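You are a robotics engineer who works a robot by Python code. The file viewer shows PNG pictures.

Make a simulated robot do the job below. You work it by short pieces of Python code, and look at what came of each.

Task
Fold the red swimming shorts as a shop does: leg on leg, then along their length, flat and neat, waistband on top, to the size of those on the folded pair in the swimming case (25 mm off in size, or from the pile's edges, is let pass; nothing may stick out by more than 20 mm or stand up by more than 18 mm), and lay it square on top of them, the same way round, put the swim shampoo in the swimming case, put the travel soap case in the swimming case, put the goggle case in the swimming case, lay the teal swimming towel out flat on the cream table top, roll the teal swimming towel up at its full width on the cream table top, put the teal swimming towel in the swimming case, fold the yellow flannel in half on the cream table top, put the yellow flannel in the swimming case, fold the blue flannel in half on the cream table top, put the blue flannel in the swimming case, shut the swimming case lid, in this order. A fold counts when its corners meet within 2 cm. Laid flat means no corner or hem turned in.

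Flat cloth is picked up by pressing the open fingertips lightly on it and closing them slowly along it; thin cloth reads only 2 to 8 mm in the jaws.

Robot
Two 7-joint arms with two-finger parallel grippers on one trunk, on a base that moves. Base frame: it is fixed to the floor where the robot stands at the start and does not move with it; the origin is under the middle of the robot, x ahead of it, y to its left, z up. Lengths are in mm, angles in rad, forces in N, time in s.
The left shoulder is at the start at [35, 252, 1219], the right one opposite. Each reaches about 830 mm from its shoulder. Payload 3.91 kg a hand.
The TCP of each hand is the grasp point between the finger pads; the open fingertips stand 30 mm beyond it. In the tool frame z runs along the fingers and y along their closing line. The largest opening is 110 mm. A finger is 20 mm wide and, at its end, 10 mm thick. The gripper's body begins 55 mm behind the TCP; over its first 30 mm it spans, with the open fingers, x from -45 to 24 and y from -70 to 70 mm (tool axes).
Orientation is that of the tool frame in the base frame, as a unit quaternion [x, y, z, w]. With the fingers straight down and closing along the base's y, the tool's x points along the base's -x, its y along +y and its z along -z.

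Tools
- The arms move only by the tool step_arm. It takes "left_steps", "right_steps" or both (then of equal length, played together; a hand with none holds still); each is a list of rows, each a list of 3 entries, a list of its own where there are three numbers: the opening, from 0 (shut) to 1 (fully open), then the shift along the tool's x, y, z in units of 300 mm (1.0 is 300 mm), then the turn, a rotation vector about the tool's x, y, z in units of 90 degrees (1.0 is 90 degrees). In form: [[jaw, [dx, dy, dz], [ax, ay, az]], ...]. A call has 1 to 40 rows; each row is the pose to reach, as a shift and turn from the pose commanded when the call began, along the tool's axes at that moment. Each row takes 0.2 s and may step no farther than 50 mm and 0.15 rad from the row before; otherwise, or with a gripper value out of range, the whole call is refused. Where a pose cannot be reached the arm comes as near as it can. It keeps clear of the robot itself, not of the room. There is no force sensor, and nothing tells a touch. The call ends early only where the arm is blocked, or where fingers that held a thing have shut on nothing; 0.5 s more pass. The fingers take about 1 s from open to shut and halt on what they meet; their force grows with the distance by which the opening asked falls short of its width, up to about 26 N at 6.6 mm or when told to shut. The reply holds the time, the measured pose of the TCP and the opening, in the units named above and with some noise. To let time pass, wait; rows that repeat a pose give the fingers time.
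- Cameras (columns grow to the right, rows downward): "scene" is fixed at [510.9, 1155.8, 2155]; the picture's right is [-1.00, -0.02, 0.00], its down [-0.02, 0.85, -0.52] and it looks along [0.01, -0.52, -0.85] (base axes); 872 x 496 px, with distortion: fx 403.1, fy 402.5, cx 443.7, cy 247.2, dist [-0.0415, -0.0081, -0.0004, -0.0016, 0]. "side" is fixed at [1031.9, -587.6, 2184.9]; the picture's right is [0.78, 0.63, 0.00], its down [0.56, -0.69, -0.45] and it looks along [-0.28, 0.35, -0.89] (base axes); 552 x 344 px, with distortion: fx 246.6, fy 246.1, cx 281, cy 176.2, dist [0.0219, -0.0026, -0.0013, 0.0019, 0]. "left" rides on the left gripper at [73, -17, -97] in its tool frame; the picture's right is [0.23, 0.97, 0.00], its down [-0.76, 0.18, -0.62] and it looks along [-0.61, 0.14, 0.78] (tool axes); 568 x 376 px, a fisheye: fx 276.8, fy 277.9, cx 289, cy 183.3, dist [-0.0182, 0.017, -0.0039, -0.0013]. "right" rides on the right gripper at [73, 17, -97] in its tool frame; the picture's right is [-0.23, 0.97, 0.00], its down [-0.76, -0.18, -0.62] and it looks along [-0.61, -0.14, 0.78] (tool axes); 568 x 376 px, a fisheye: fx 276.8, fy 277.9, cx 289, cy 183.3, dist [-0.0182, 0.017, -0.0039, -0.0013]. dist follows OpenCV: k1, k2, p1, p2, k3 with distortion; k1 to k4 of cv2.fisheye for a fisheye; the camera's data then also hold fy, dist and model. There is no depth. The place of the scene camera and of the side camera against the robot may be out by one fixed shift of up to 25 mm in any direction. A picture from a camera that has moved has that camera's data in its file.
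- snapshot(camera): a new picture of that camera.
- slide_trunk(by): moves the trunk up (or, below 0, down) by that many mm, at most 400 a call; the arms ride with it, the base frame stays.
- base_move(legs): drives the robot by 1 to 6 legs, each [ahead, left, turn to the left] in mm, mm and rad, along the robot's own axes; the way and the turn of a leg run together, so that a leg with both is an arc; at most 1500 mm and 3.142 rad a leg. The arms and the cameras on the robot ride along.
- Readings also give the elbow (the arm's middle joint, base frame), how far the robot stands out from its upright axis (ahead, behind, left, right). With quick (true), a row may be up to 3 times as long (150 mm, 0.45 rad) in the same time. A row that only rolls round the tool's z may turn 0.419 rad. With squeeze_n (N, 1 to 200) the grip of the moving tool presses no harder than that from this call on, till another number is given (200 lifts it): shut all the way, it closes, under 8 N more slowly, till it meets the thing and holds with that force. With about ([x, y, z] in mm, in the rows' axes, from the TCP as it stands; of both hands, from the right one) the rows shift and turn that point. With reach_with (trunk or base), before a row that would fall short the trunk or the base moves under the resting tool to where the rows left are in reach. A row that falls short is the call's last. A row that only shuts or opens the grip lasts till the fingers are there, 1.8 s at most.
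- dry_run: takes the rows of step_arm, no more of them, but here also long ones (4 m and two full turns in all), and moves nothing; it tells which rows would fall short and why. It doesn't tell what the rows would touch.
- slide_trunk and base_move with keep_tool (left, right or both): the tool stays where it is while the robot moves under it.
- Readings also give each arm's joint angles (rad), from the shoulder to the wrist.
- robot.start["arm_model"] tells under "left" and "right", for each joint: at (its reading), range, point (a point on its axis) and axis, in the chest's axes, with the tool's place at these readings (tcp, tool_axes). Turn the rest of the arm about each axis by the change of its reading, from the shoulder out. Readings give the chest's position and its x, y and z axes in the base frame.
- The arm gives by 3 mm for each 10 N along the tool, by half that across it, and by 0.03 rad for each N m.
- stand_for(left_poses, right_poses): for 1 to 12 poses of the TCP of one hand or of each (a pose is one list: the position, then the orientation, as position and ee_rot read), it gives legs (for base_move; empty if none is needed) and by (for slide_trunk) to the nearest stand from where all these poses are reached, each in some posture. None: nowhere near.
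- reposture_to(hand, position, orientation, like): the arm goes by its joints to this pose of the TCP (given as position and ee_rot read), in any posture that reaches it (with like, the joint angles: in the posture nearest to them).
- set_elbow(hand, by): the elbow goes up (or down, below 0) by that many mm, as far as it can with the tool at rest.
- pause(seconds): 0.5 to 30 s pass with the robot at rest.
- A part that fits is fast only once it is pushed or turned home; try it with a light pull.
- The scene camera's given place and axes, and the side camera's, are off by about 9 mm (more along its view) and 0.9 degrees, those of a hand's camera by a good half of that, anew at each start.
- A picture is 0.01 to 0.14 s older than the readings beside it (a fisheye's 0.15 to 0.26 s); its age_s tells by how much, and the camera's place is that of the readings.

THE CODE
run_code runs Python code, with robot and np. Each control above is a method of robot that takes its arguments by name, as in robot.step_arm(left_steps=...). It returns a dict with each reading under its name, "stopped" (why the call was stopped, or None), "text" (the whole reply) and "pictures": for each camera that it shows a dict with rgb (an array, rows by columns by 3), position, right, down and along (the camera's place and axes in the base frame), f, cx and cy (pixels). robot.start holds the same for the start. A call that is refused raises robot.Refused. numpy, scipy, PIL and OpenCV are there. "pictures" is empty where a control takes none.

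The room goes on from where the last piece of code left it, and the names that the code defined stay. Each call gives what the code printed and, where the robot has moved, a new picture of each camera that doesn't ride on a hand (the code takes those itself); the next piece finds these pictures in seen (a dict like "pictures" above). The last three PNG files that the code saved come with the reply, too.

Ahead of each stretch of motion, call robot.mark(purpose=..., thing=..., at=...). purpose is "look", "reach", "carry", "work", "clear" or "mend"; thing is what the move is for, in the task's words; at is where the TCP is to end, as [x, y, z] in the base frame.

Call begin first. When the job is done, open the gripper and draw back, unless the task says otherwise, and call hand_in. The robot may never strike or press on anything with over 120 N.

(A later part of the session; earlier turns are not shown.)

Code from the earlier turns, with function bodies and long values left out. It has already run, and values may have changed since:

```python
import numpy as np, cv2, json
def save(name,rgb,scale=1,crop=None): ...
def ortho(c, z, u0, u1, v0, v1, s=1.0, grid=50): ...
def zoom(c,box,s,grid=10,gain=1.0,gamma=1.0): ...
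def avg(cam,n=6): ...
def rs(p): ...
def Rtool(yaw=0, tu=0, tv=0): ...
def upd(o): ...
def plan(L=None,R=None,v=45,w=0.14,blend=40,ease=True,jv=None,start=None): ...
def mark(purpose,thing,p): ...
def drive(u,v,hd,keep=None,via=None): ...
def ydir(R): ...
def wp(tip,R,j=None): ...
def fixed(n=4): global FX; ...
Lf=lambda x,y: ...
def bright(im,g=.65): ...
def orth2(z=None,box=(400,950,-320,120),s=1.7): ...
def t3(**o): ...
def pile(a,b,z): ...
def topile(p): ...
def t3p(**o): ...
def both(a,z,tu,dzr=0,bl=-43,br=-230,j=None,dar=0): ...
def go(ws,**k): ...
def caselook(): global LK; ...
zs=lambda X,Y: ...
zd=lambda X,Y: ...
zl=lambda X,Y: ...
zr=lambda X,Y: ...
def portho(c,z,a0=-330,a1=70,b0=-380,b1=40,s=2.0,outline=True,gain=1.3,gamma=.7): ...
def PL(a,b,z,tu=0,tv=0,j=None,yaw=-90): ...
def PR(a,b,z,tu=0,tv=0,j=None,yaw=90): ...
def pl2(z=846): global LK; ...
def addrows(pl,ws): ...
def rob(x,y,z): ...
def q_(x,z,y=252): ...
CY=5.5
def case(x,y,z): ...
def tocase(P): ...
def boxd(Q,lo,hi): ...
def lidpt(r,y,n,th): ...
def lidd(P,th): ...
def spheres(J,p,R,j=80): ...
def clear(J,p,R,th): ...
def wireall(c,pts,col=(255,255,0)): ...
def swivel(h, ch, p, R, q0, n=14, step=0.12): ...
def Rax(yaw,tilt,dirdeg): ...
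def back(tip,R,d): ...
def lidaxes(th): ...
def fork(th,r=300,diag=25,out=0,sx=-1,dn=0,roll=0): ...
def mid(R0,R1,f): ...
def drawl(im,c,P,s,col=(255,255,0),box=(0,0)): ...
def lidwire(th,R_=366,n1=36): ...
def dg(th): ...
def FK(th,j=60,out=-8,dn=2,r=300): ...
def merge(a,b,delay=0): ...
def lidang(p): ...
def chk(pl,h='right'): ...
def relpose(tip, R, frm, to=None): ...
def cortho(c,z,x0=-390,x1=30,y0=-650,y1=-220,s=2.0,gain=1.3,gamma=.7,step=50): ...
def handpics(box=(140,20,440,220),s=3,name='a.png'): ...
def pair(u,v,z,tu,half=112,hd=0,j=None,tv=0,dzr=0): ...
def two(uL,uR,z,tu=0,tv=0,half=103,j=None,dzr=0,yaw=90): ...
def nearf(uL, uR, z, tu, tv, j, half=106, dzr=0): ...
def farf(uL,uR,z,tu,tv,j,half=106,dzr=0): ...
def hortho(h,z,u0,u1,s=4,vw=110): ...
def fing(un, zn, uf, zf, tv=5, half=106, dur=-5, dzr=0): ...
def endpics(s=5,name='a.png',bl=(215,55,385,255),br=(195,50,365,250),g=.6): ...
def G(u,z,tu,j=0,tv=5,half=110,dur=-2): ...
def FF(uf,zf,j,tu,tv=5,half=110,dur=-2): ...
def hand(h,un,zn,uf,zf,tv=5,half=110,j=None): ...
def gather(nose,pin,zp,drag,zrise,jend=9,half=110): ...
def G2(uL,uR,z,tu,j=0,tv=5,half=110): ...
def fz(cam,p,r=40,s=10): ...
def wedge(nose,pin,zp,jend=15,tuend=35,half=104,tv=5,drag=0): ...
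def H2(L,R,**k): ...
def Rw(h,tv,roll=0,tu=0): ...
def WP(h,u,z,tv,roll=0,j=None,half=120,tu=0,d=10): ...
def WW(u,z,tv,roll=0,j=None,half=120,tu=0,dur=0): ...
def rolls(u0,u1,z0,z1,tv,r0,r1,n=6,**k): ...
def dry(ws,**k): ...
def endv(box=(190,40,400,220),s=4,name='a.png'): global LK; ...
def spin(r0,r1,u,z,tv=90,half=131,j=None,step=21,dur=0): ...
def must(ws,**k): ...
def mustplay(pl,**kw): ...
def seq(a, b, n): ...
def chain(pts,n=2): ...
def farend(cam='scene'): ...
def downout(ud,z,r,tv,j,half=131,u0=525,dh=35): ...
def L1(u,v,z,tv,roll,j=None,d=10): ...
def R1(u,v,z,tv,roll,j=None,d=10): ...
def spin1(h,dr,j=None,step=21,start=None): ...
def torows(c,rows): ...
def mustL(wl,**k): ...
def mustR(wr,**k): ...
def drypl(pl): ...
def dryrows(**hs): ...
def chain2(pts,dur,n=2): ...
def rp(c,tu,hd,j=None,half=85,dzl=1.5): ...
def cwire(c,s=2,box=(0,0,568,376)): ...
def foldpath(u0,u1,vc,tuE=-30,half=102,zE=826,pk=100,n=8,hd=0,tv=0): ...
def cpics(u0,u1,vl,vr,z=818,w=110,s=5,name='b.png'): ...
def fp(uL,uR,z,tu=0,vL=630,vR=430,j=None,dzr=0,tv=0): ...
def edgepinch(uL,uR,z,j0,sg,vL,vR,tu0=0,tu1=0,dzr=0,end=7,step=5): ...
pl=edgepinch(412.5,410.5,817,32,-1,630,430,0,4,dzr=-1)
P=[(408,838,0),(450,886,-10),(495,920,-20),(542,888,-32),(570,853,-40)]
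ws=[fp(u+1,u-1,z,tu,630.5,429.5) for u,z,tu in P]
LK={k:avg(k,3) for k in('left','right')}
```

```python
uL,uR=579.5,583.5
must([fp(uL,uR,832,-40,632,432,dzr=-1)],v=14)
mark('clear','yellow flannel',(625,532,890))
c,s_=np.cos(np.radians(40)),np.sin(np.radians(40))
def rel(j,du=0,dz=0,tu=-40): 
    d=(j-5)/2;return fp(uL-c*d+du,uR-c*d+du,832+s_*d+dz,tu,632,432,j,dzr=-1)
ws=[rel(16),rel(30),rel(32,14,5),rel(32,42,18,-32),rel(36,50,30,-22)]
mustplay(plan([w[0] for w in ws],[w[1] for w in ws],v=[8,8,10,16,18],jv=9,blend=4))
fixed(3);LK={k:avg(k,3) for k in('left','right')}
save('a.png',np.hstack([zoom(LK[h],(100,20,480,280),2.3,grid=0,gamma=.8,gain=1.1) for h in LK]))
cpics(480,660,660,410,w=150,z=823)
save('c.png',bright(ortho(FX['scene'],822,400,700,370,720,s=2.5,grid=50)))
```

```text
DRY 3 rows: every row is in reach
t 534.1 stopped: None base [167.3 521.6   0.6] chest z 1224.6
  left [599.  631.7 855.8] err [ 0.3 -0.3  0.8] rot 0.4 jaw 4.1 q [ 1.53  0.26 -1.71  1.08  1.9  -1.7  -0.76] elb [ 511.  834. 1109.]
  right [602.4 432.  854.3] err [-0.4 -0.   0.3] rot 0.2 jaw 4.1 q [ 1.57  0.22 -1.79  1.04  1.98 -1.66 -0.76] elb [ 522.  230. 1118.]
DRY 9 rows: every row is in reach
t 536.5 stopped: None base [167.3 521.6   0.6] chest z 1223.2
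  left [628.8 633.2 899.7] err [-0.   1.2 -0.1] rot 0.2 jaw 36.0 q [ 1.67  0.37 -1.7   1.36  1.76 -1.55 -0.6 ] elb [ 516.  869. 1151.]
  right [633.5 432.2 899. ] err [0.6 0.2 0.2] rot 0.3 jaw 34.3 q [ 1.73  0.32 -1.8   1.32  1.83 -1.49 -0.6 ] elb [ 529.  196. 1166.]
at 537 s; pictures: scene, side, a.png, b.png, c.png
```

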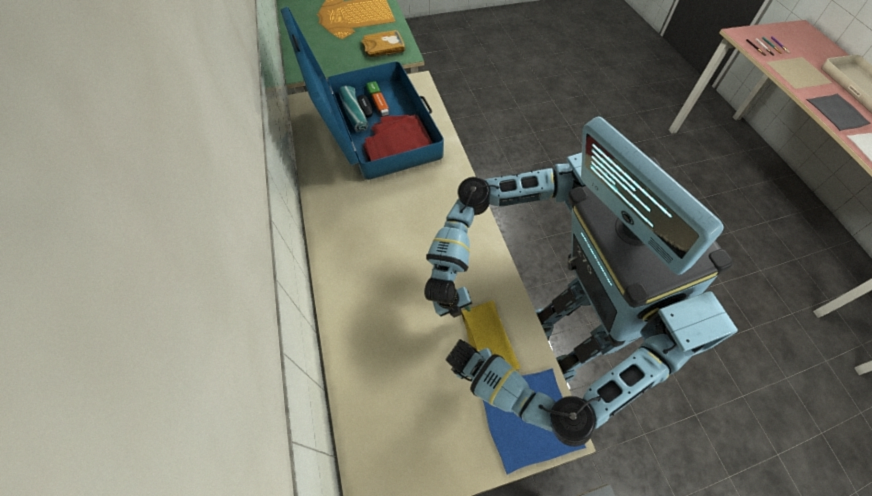

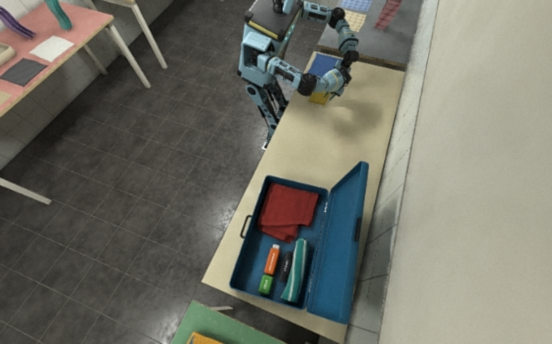

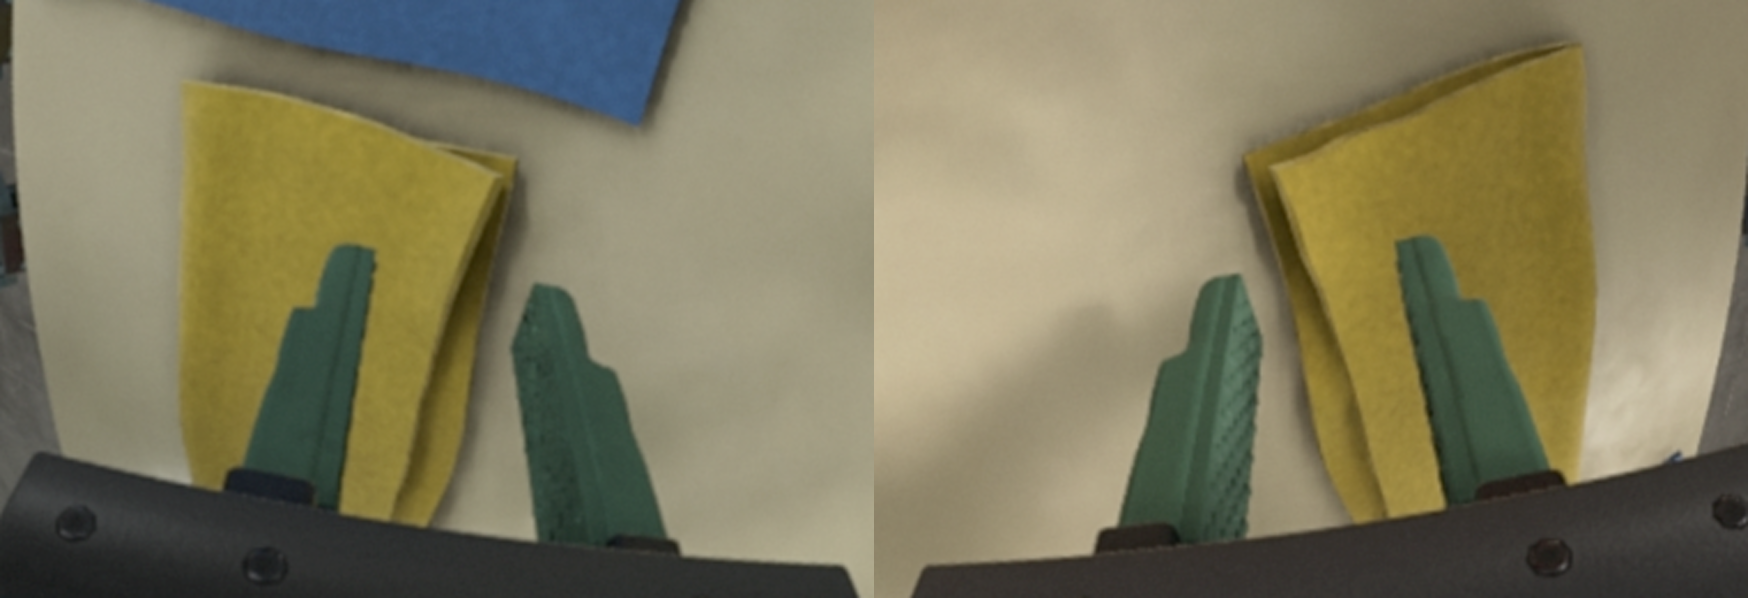

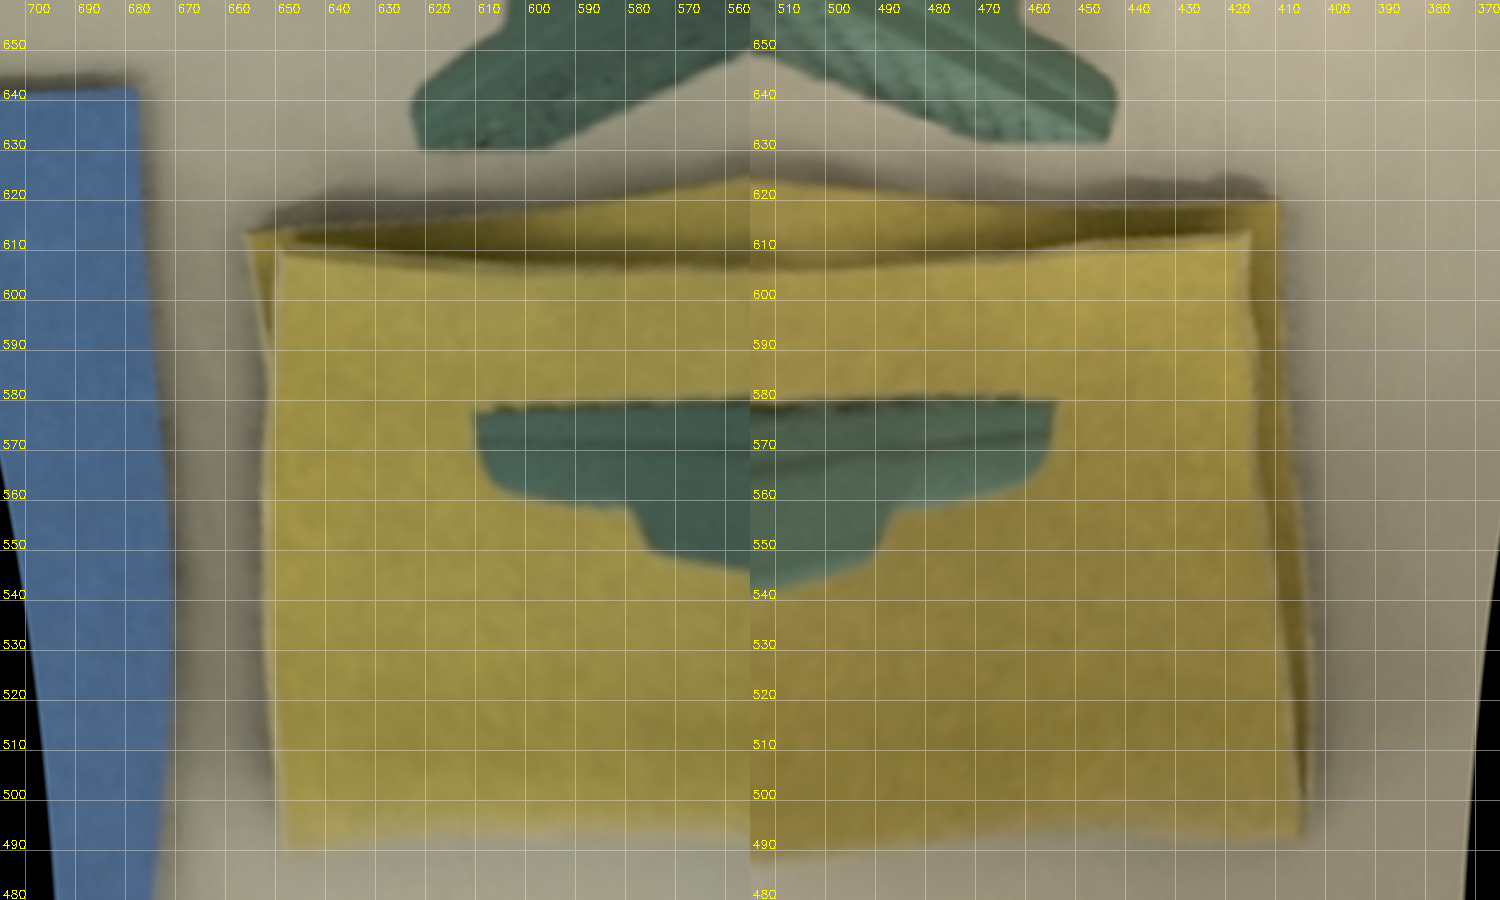

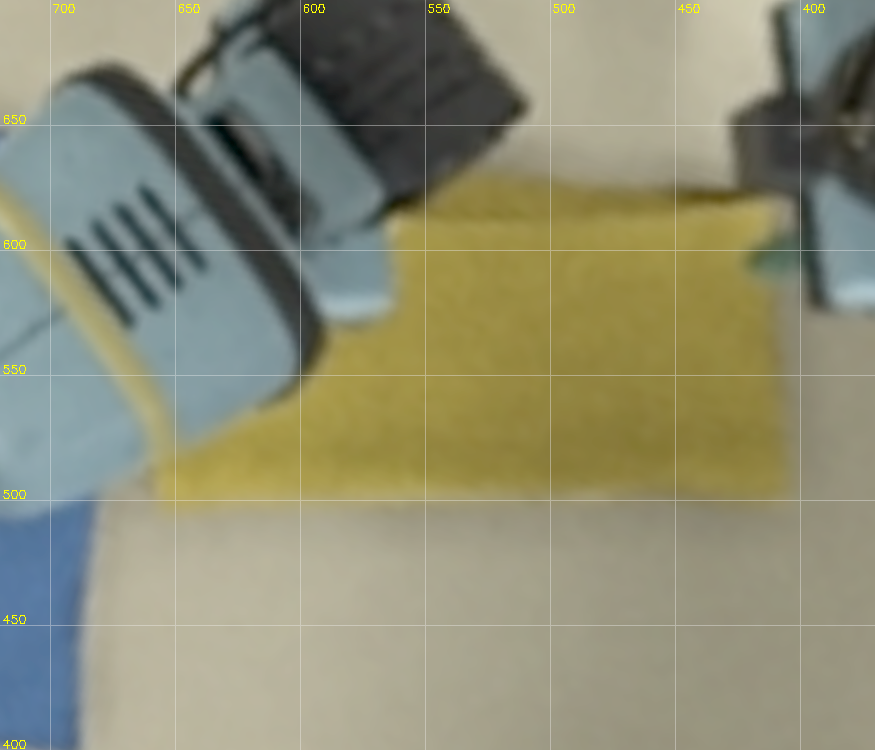

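```python
upd(robot.pause(seconds=1.0))
mark('reach','yellow flannel',(592,533,850))
vL,vR=626,440
must([fp(591,595,842,-8,vL,vR,54),fp(590.5,594.5,819,-8,vL,vR,54,dzr=-1)],v=[20,10],blend=5)
endv(box=(170,50,420,220),s=3.5,name='a.png')
```

```text
DRY 6 rows: every row is in reach
t 539.2 stopped: None base [167.2 521.7   0.6] chest z 1224.8
  left [594.4 626.4 852.6] err [-0.3  0.4  3.9] rot 0.6 jaw 53.6 q [ 1.62  0.45 -1.79  1.65  1.44 -1.32 -0.35] elb [ 502.  895. 1138.]
  right [598.1 440.5 850.8] err [-0.6  0.5  3.1] rot 0.4 jaw 54.1 q [ 1.7   0.38 -1.91  1.61  1.54 -1.23 -0.32] elb [ 522.  177. 1160.]
at 539 s; pictures: scene, side, a.png
```

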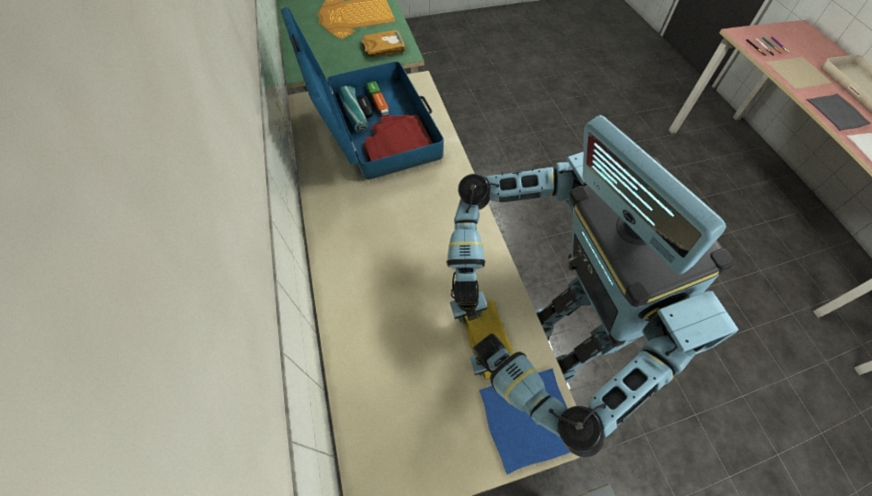

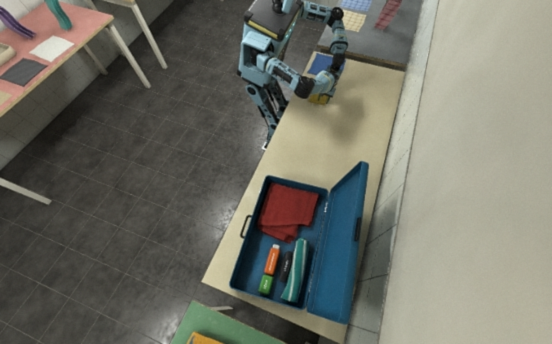

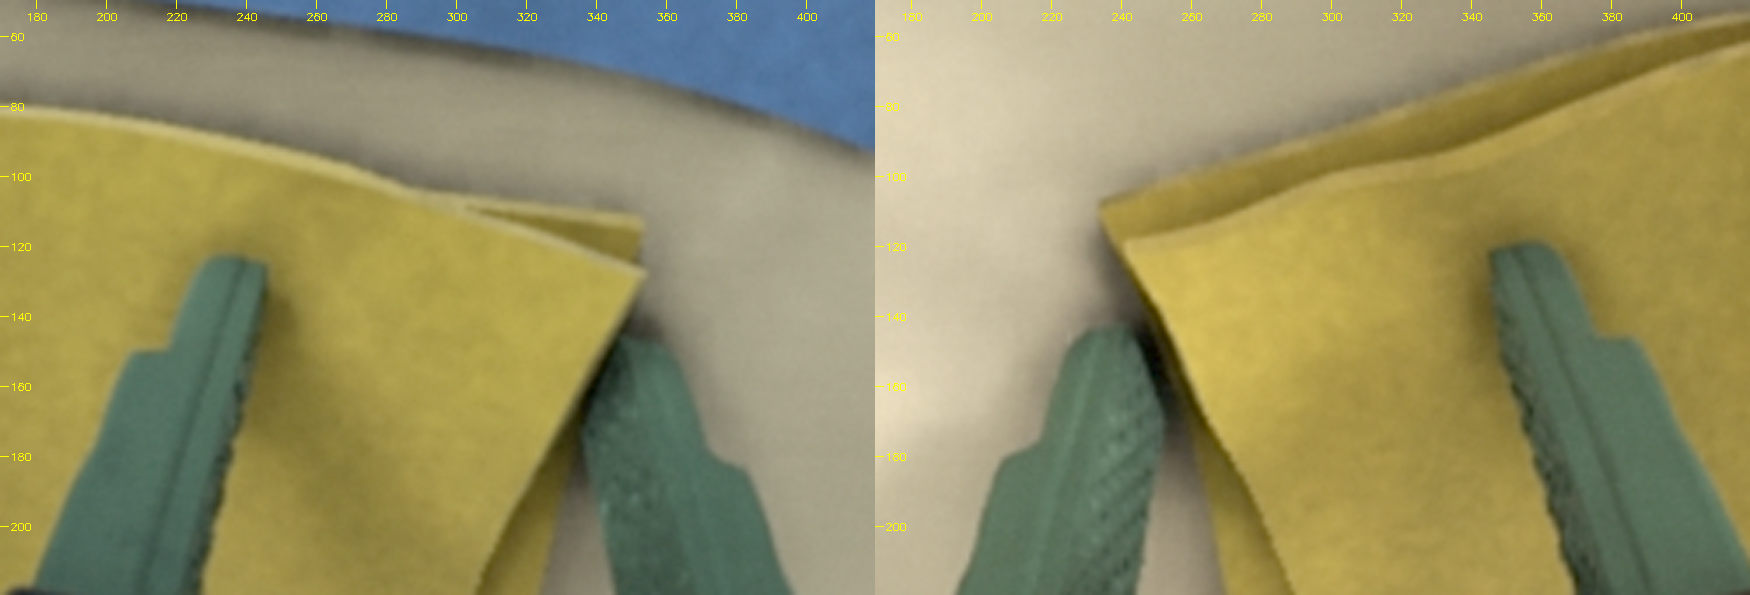

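```python
def edgepinch2(uL,uR,z0,z1,j0,sg,vL,vR,tu0,tu1,dzr=0,end=11,step=7):
    n=int(np.ceil((j0-end)/step));ws=[]
    for i in range(1,n+1):
        f=i/n;j=j0+(end-j0)*f;d=sg*(j0-j)/2
        ws.append(fp(uL+d,uR+d,z0+(z1-z0)*f,tu0+(tu1-tu0)*f*f,vL,vR,j if i<n else 0,dzr))
    ws.append(ws[-1])
    return {'left':[w[0] for w in ws],'right':[w[1] for w in ws]}
mustplay(edgepinch2(590.5,594.5,818.5,819.5,54,1,vL,vR,-7,-10,dzr=-1.5))
endv(box=(170,50,420,220),s=3.5,name='a.png')
```

```text
DRY 8 rows: every row is in reach
t 541.4 stopped: None base [167.3 521.6   0.6] chest z 1224.5
  left [616.  626.1 852. ] err [-1.3  0.1  3. ] rot 0.3 jaw 7.6 q [ 1.61  0.41 -1.76  1.52  1.51 -1.35 -0.45] elb [ 507.  883. 1134.]
  right [620.1 440.6 850.7] err [-1.1  0.6  3.2] rot 0.3 jaw 14.2 q [ 1.69  0.35 -1.88  1.49  1.6  -1.26 -0.43] elb [ 524.  187. 1154.]
at 541 s; pictures: scene, side, a.png
```

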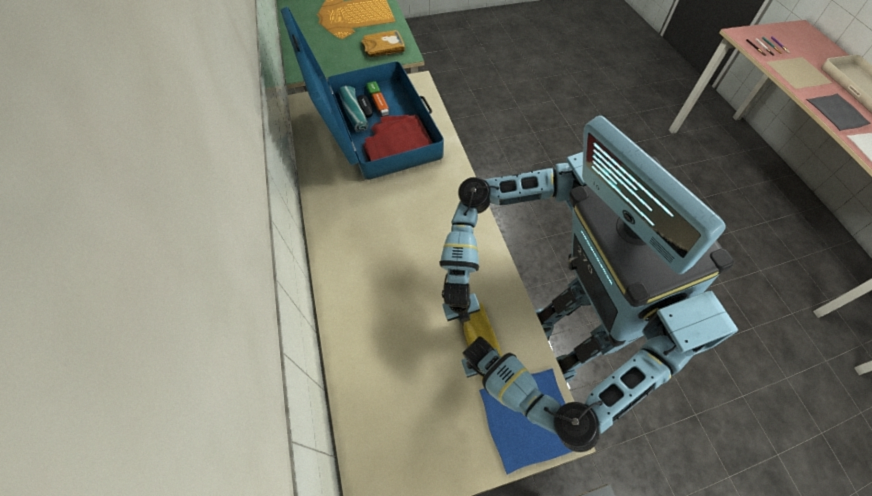

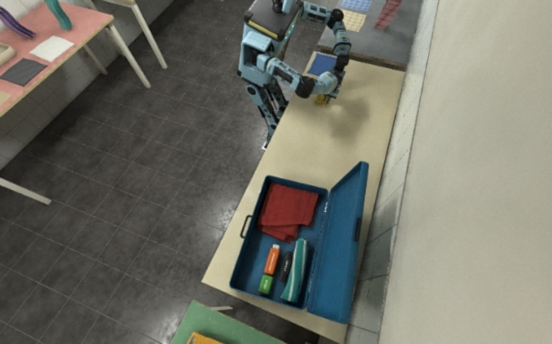

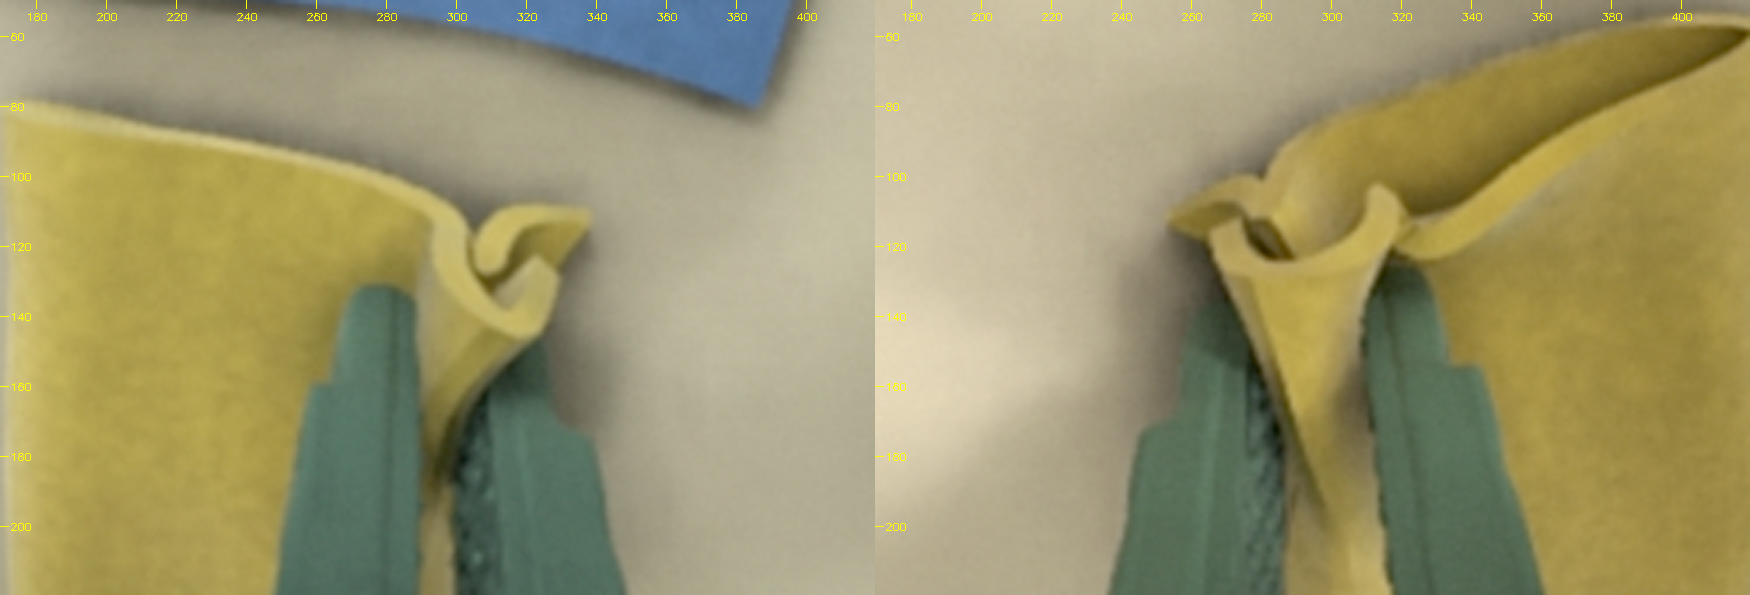

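```python
mark('carry','yellow flannel',case(-250,-475,858))
must([fp(606,608,840,-7,vL+.5,vR-.5),fp(575,576,905,0,vL+1,vR-1)],v=[14,24],blend=10)
endv(box=(130,30,460,240),s=2.7,name='a.png')
fixed(3);save('b.png',np.hstack([fz('scene',(575,533,880),r=55,s=7),fz('side',(575,533,880),r=55,s=7)]))
```

```text
DRY 6 rows: every row is in reach
t 543.1 stopped: None base [167.3 521.6   0.6] chest z 1224.1
  left [574.9 627.4 935.8] err [-0.1  0.4  0.8] rot 0.4 jaw 7.0 q [ 1.76  0.54 -1.74  1.94  1.41 -1.39 -0.15] elb [ 500.  922. 1184.]
  right [576.1 439.  935.1] err [ 0.1 -0.   0.1] rot 0.3 jaw 11.9 q [ 1.88  0.47 -1.88  1.92  1.48 -1.28 -0.09] elb [ 519.  148. 1214.]
at 545 s; pictures: scene, side, a.png, b.png
```

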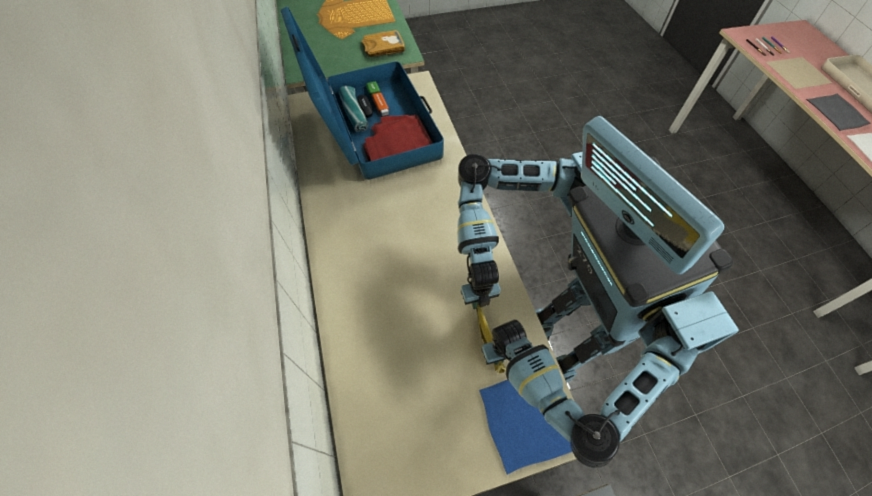

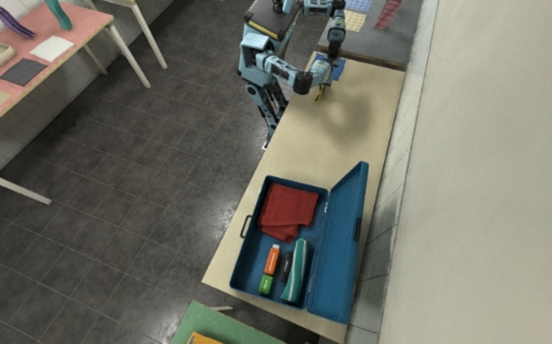

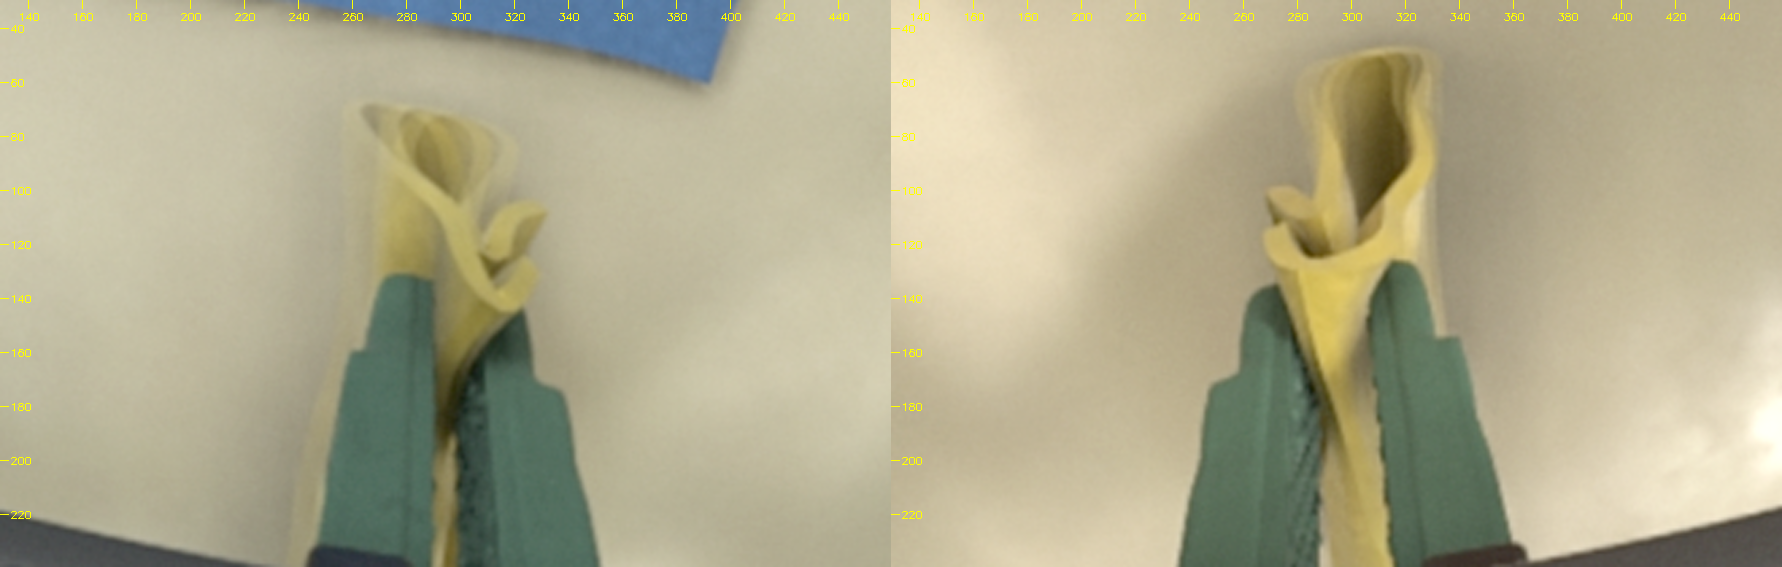

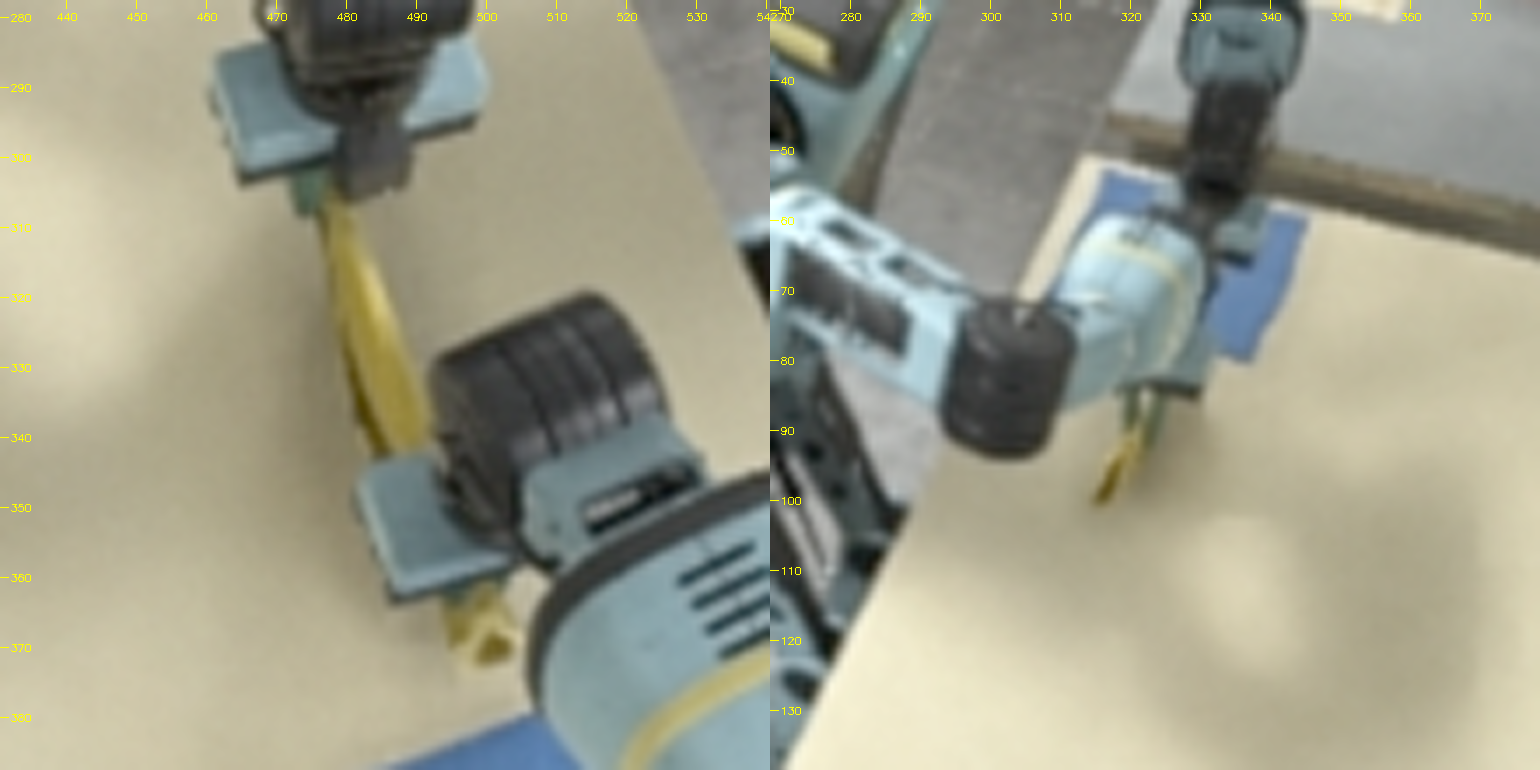

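```python
def cp(x,y,z,tu,j=None,half=94,dzr=-1): 
    c=case(x,y,z);return pair(c[0],c[1],c[2],tu,half=half,hd=CY if abs(CY)>1 else np.degrees(CY),j=j,dzr=dzr)
print(CY)
must([pair(545,480,1020,4,half=94,hd=5.5)],v=36)
drive(190,-560,0)
must([cp(-318,-467,965,4)],v=34)
LK={k:avg(k,2) for k in('left','right')}
save('a.png',np.hstack([cwire(LK[h],1.6) for h in LK]))
```

```text
5.5
DRY 5 rows: every row is in reach
t 546.0 stopped: None base [167.3 521.6   0.6] chest z 1224.6
  left [ 534.1  573.9 1050.1] err [0.2 0.5 0.2] rot 0.2 jaw 6.9 q [ 1.95  0.41 -1.59  2.07  1.58 -1.55  0.18] elb [ 518.  881. 1247.]
  right [ 551.9  387.2 1050.7] err [-0.   1.   0.8] rot 0.2 jaw 8.3 q [ 2.1   0.68 -1.77  2.17  1.63 -1.42 -0.19] elb [ 479.   85. 1279.]
t 555.7 stopped: None base [ 198.6 -559.7    0.8] chest z 1224.5
  left [ 563.9 -504.9 1050.3] err [0. 0. 0.] rot 0.0 jaw 6.9 q [ 1.95  0.41 -1.59  2.07  1.58 -1.55  0.18] elb [ 546. -198. 1247.]
  right [ 582.7 -691.2 1049.9] err [0. 0. 0.] rot 0.0 jaw 8.3 q [ 2.1   0.68 -1.77  2.17  1.63 -1.42 -0.19] elb [ 511. -993. 1279.]
DRY 7 rows: every row is in reach
t 557.6 stopped: None base [ 198.6 -559.5    0.8] chest z 1224.2
  left [ 543.4 -673.7  994.9] err [-0.8 -0.3 -0. ] rot 0.3 jaw 6.9 q [ 1.85 -0.12 -1.66  1.66  1.48 -1.5   0.29] elb [ 559. -368. 1212.]
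  right [ 562.1 -859.9  994. ] err [-0.2  0.6  0.1] rot 0.2 jaw 8.3 q [ 2.03  1.24 -1.88  2.3   1.45 -1.38 -0.59] elb [  377. -1113.  1231.]
at 558 s; pictures: scene, side, a.png
```

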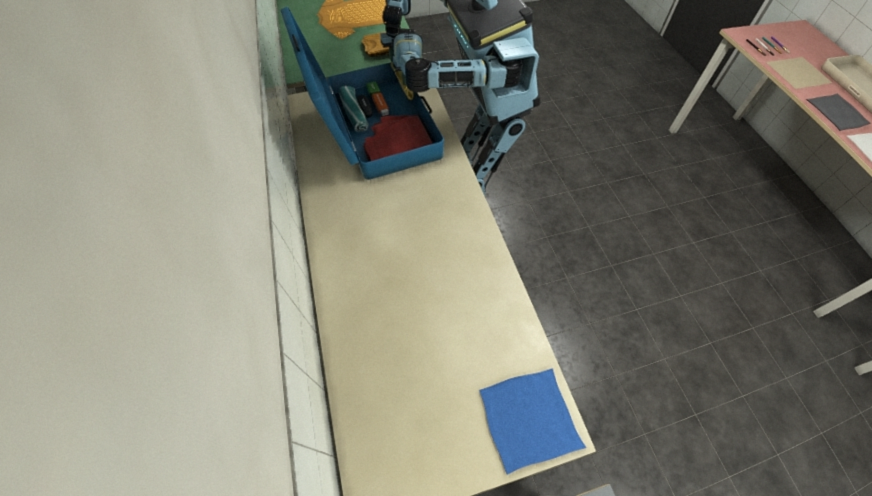

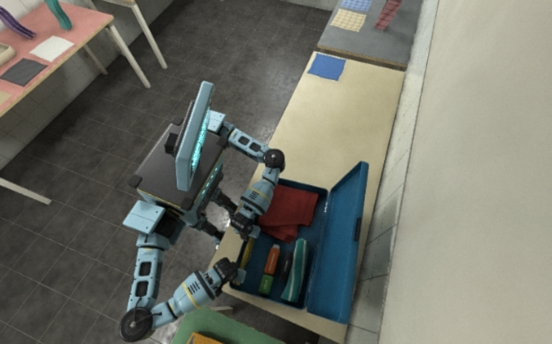

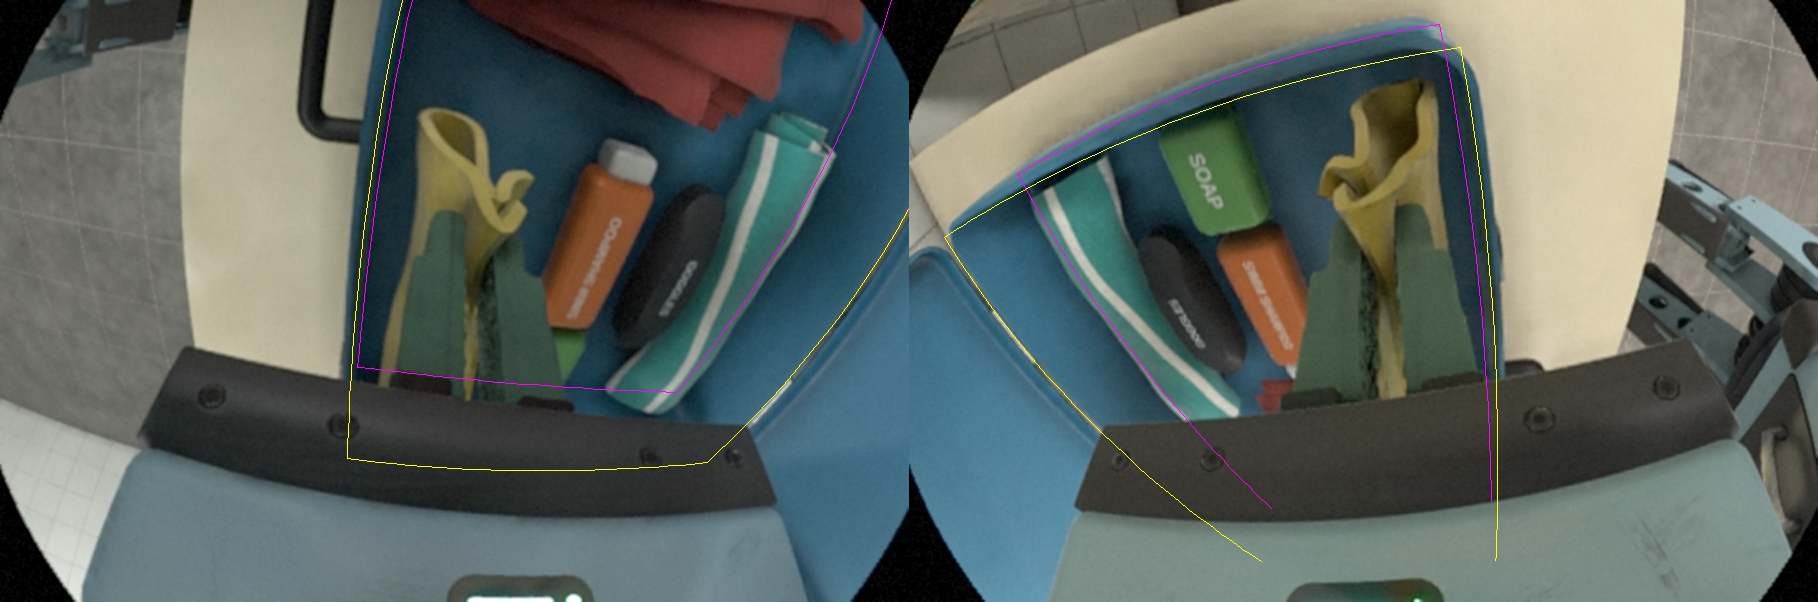

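```python
save('a.png',np.hstack([cortho(LK['left'],845,-390,-150,-520,-280,s=3,step=25),cortho(LK['right'],845,-390,-150,-650,-410,s=3,step=25)]))
```

```text
at 558 s; pictures: a.png
```

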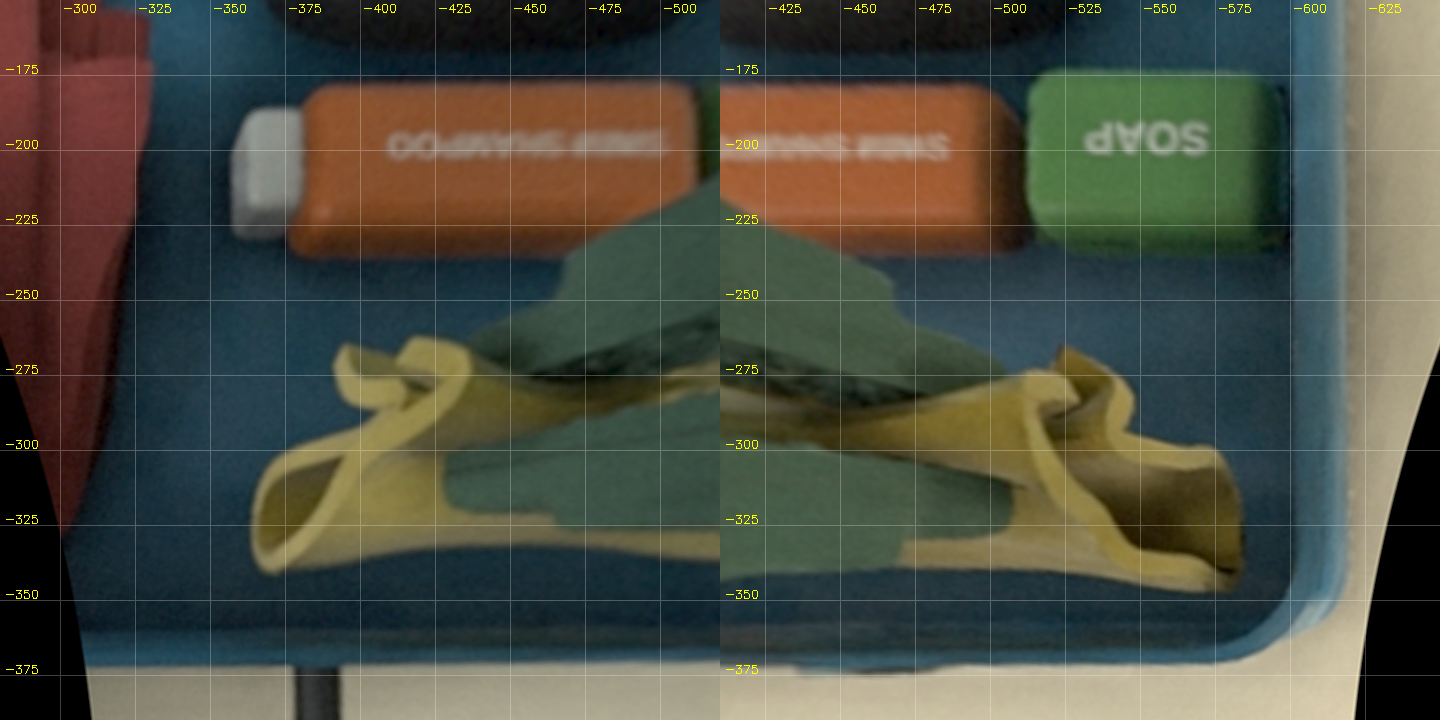

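```python
must([cp(-321,-466,903,6),cp(-298,-466,871,4),cp(-268,-466,845,3),cp(-251,-466,833,3)],v=[24,18,16,12],blend=12)
endv(box=(100,20,480,260),s=2.3,name='a.png')
save('b.png',np.hstack([cortho(LK['left'],830,-390,-150,-520,-280,s=3,step=25),cortho(LK['right'],830,-390,-150,-650,-410,s=3,step=25)]))
```

```text
DRY 11 rows: every row is in reach
t 560.5 stopped: None base [ 198.5 -559.6    0.8] chest z 1225.2
  left [ 610.7 -666.8  863.8] err [-0.6 -0.9  0.8] rot 0.4 jaw 6.8 q [ 1.63 -0.14 -1.82  1.31  1.35 -1.3   0.02] elb [ 547. -376. 1139.]
  right [ 628.6 -852.4  862.3] err [-0.7  0.6  0.3] rot 0.2 jaw 8.3 q [ 1.76  0.99 -1.98  1.91  1.3  -1.1  -0.65] elb [  446. -1069.  1188.]
at 560 s; pictures: scene, side, a.png, b.png
```

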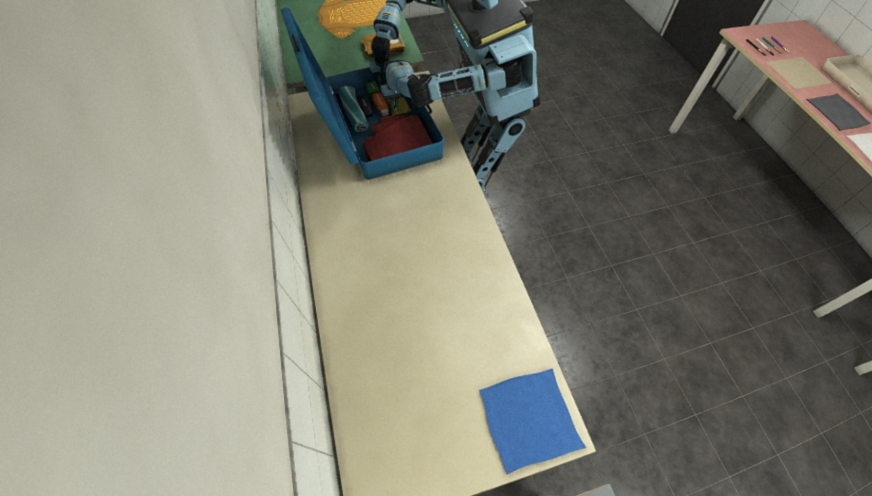

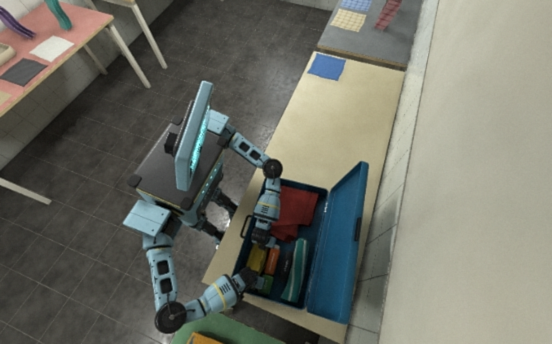

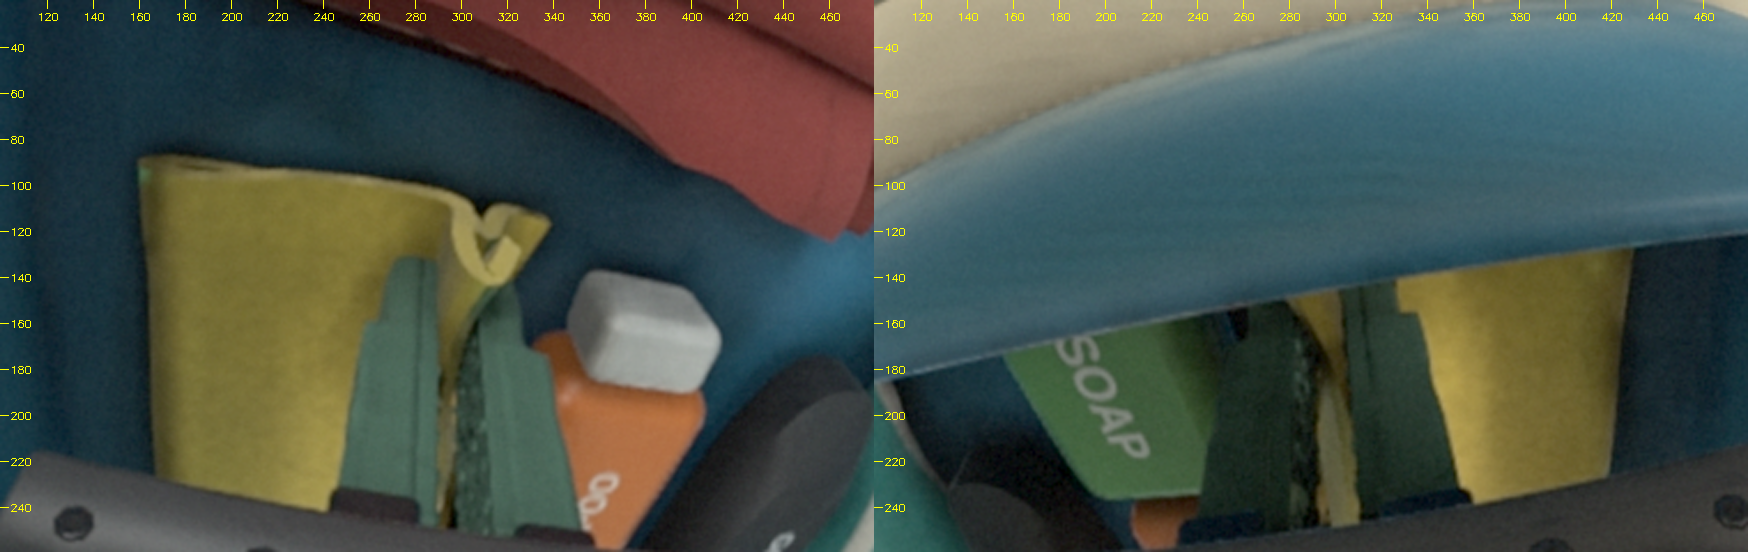

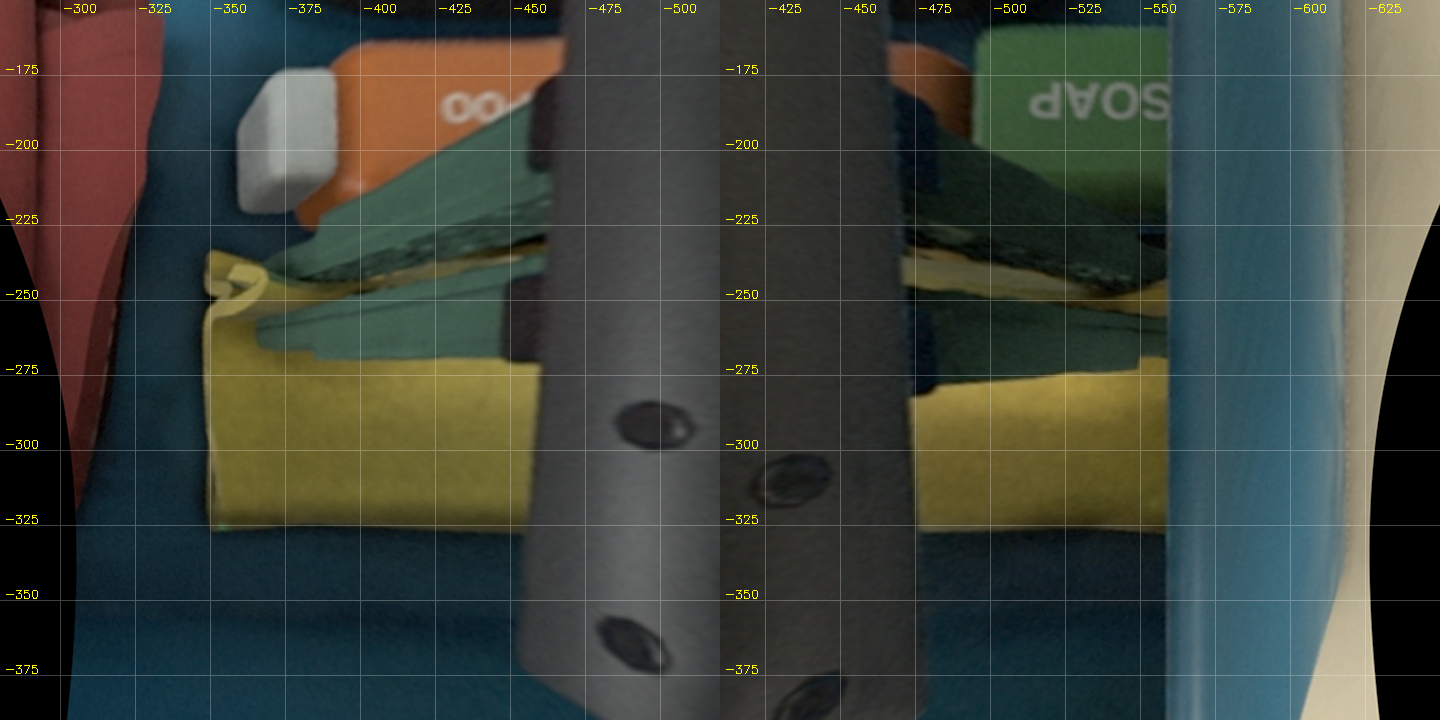

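```python
mark('clear','yellow flannel',case(-262,-466,1000))
ws=[cp(-251,-466,829.5,3)]+[cp(-251-(j-8)/2+e,-466,829.5,3,j=j) for j,e in ((16,0),(24,0),(32,1),(40,2))]
pl={'left':[w[0] for w in ws],'right':[w[1] for w in ws]}
up=[cp(-264,-466,845,3,j=42),cp(-262,-466,880,3,j=46),cp(-280,-440,975,2,j=40)]
p2=plan([w[0] for w in up],[w[1] for w in up],v=[10,22,36],blend=10,start={h:pl[h][-1] for h in pl})
mustplay({h:pl[h]+p2[h] for h in pl})
LK={k:avg(k,3) for k in('left','right')}
save('a.png',np.hstack([zoom(LK[h],(100,0,480,260),2.3,grid=0,gamma=.7,gain=1.3) for h in LK]))
save('b.png',np.hstack([cortho(LK['left'],830,-390,-150,-520,-280,s=3,step=25),cortho(LK['right'],830,-390,-150,-650,-410,s=3,step=25)]))
```

```text
Traceback (most recent call last):
  File "code152", line 4, in mustplay
    o=play(pl,dry=True)
  File "code10", line 58, in play
    o=robot.dry_run(**{h+'_steps':torows(CMD[h],[x[i] for i in idx]) for h,x in pl.items()});print('DRY',n,'rows:',o['text']);return o
                                  ~~~~~~^^^^^^^^^^^^^^^^^^^^^^^^^^^^
  File "code162", line 2, in torows
    out=torows0(c,rows);prev=np.zeros(3)
  File "code10", line 53, in torows
    return [[float(np.clip(j/110,0,1)),[float(x) for x in c[1].T@W(p-c[0])/300],[float(x) for x in Rot.from_matrix(c[1].T@R).as_rotvec()/(np.pi/2)]] for p,R,j in ps]
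                           ~^~~~
TypeError: unsupported operand type(s) for /: 'NoneType' and 'int'
at 560 s; pictures: none, as the robot has not moved
```

```python
ws=[cp(-251,-466,829.5,3,j=0)]+[cp(-251-(j-8)/2+e,-466,829.5,3,j=j) for j,e in ((16,0),(24,0),(32,1),(40,2))]
pl={'left':[w[0] for w in ws],'right':[w[1] for w in ws]}
up=[cp(-264,-466,845,3,j=42),cp(-262,-466,880,3,j=46),cp(-280,-440,975,2,j=40)]
p2=plan([w[0] for w in up],[w[1] for w in up],v=[10,22,36],blend=10,start={h:pl[h][-1] for h in pl})
mustplay({h:pl[h]+p2[h] for h in pl})
LK={k:avg(k,3) for k in('left','right')}
save('a.png',np.hstack([zoom(LK[h],(100,0,480,260),2.3,grid=0,gamma=.7,gain=1.3) for h in LK]))
save('b.png',np.hstack([cortho(LK['left'],830,-390,-150,-520,-280,s=3,step=25),cortho(LK['right'],830,-390,-150,-650,-410,s=3,step=25)]))
```

```text
DRY 12 rows: every row is in reach
t 563.3 stopped: None base [ 198.6 -559.7    0.8] chest z 1224.0
  left [ 580.2 -641.8 1005.2] err [-0.3  0.9  0.2] rot 0.4 jaw 40.7 q [ 1.88 -0.02 -1.66  1.64  1.54 -1.49  0.17] elb [ 564. -335. 1221.]
  right [ 598.3 -829.2 1003.9] err [-0.2  0.7 -0.1] rot 0.2 jaw 40.8 q [ 2.06  1.07 -1.89  2.16  1.54 -1.38 -0.56] elb [  426. -1085.  1246.]
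at 563 s; pictures: scene, side, a.png, b.png
```

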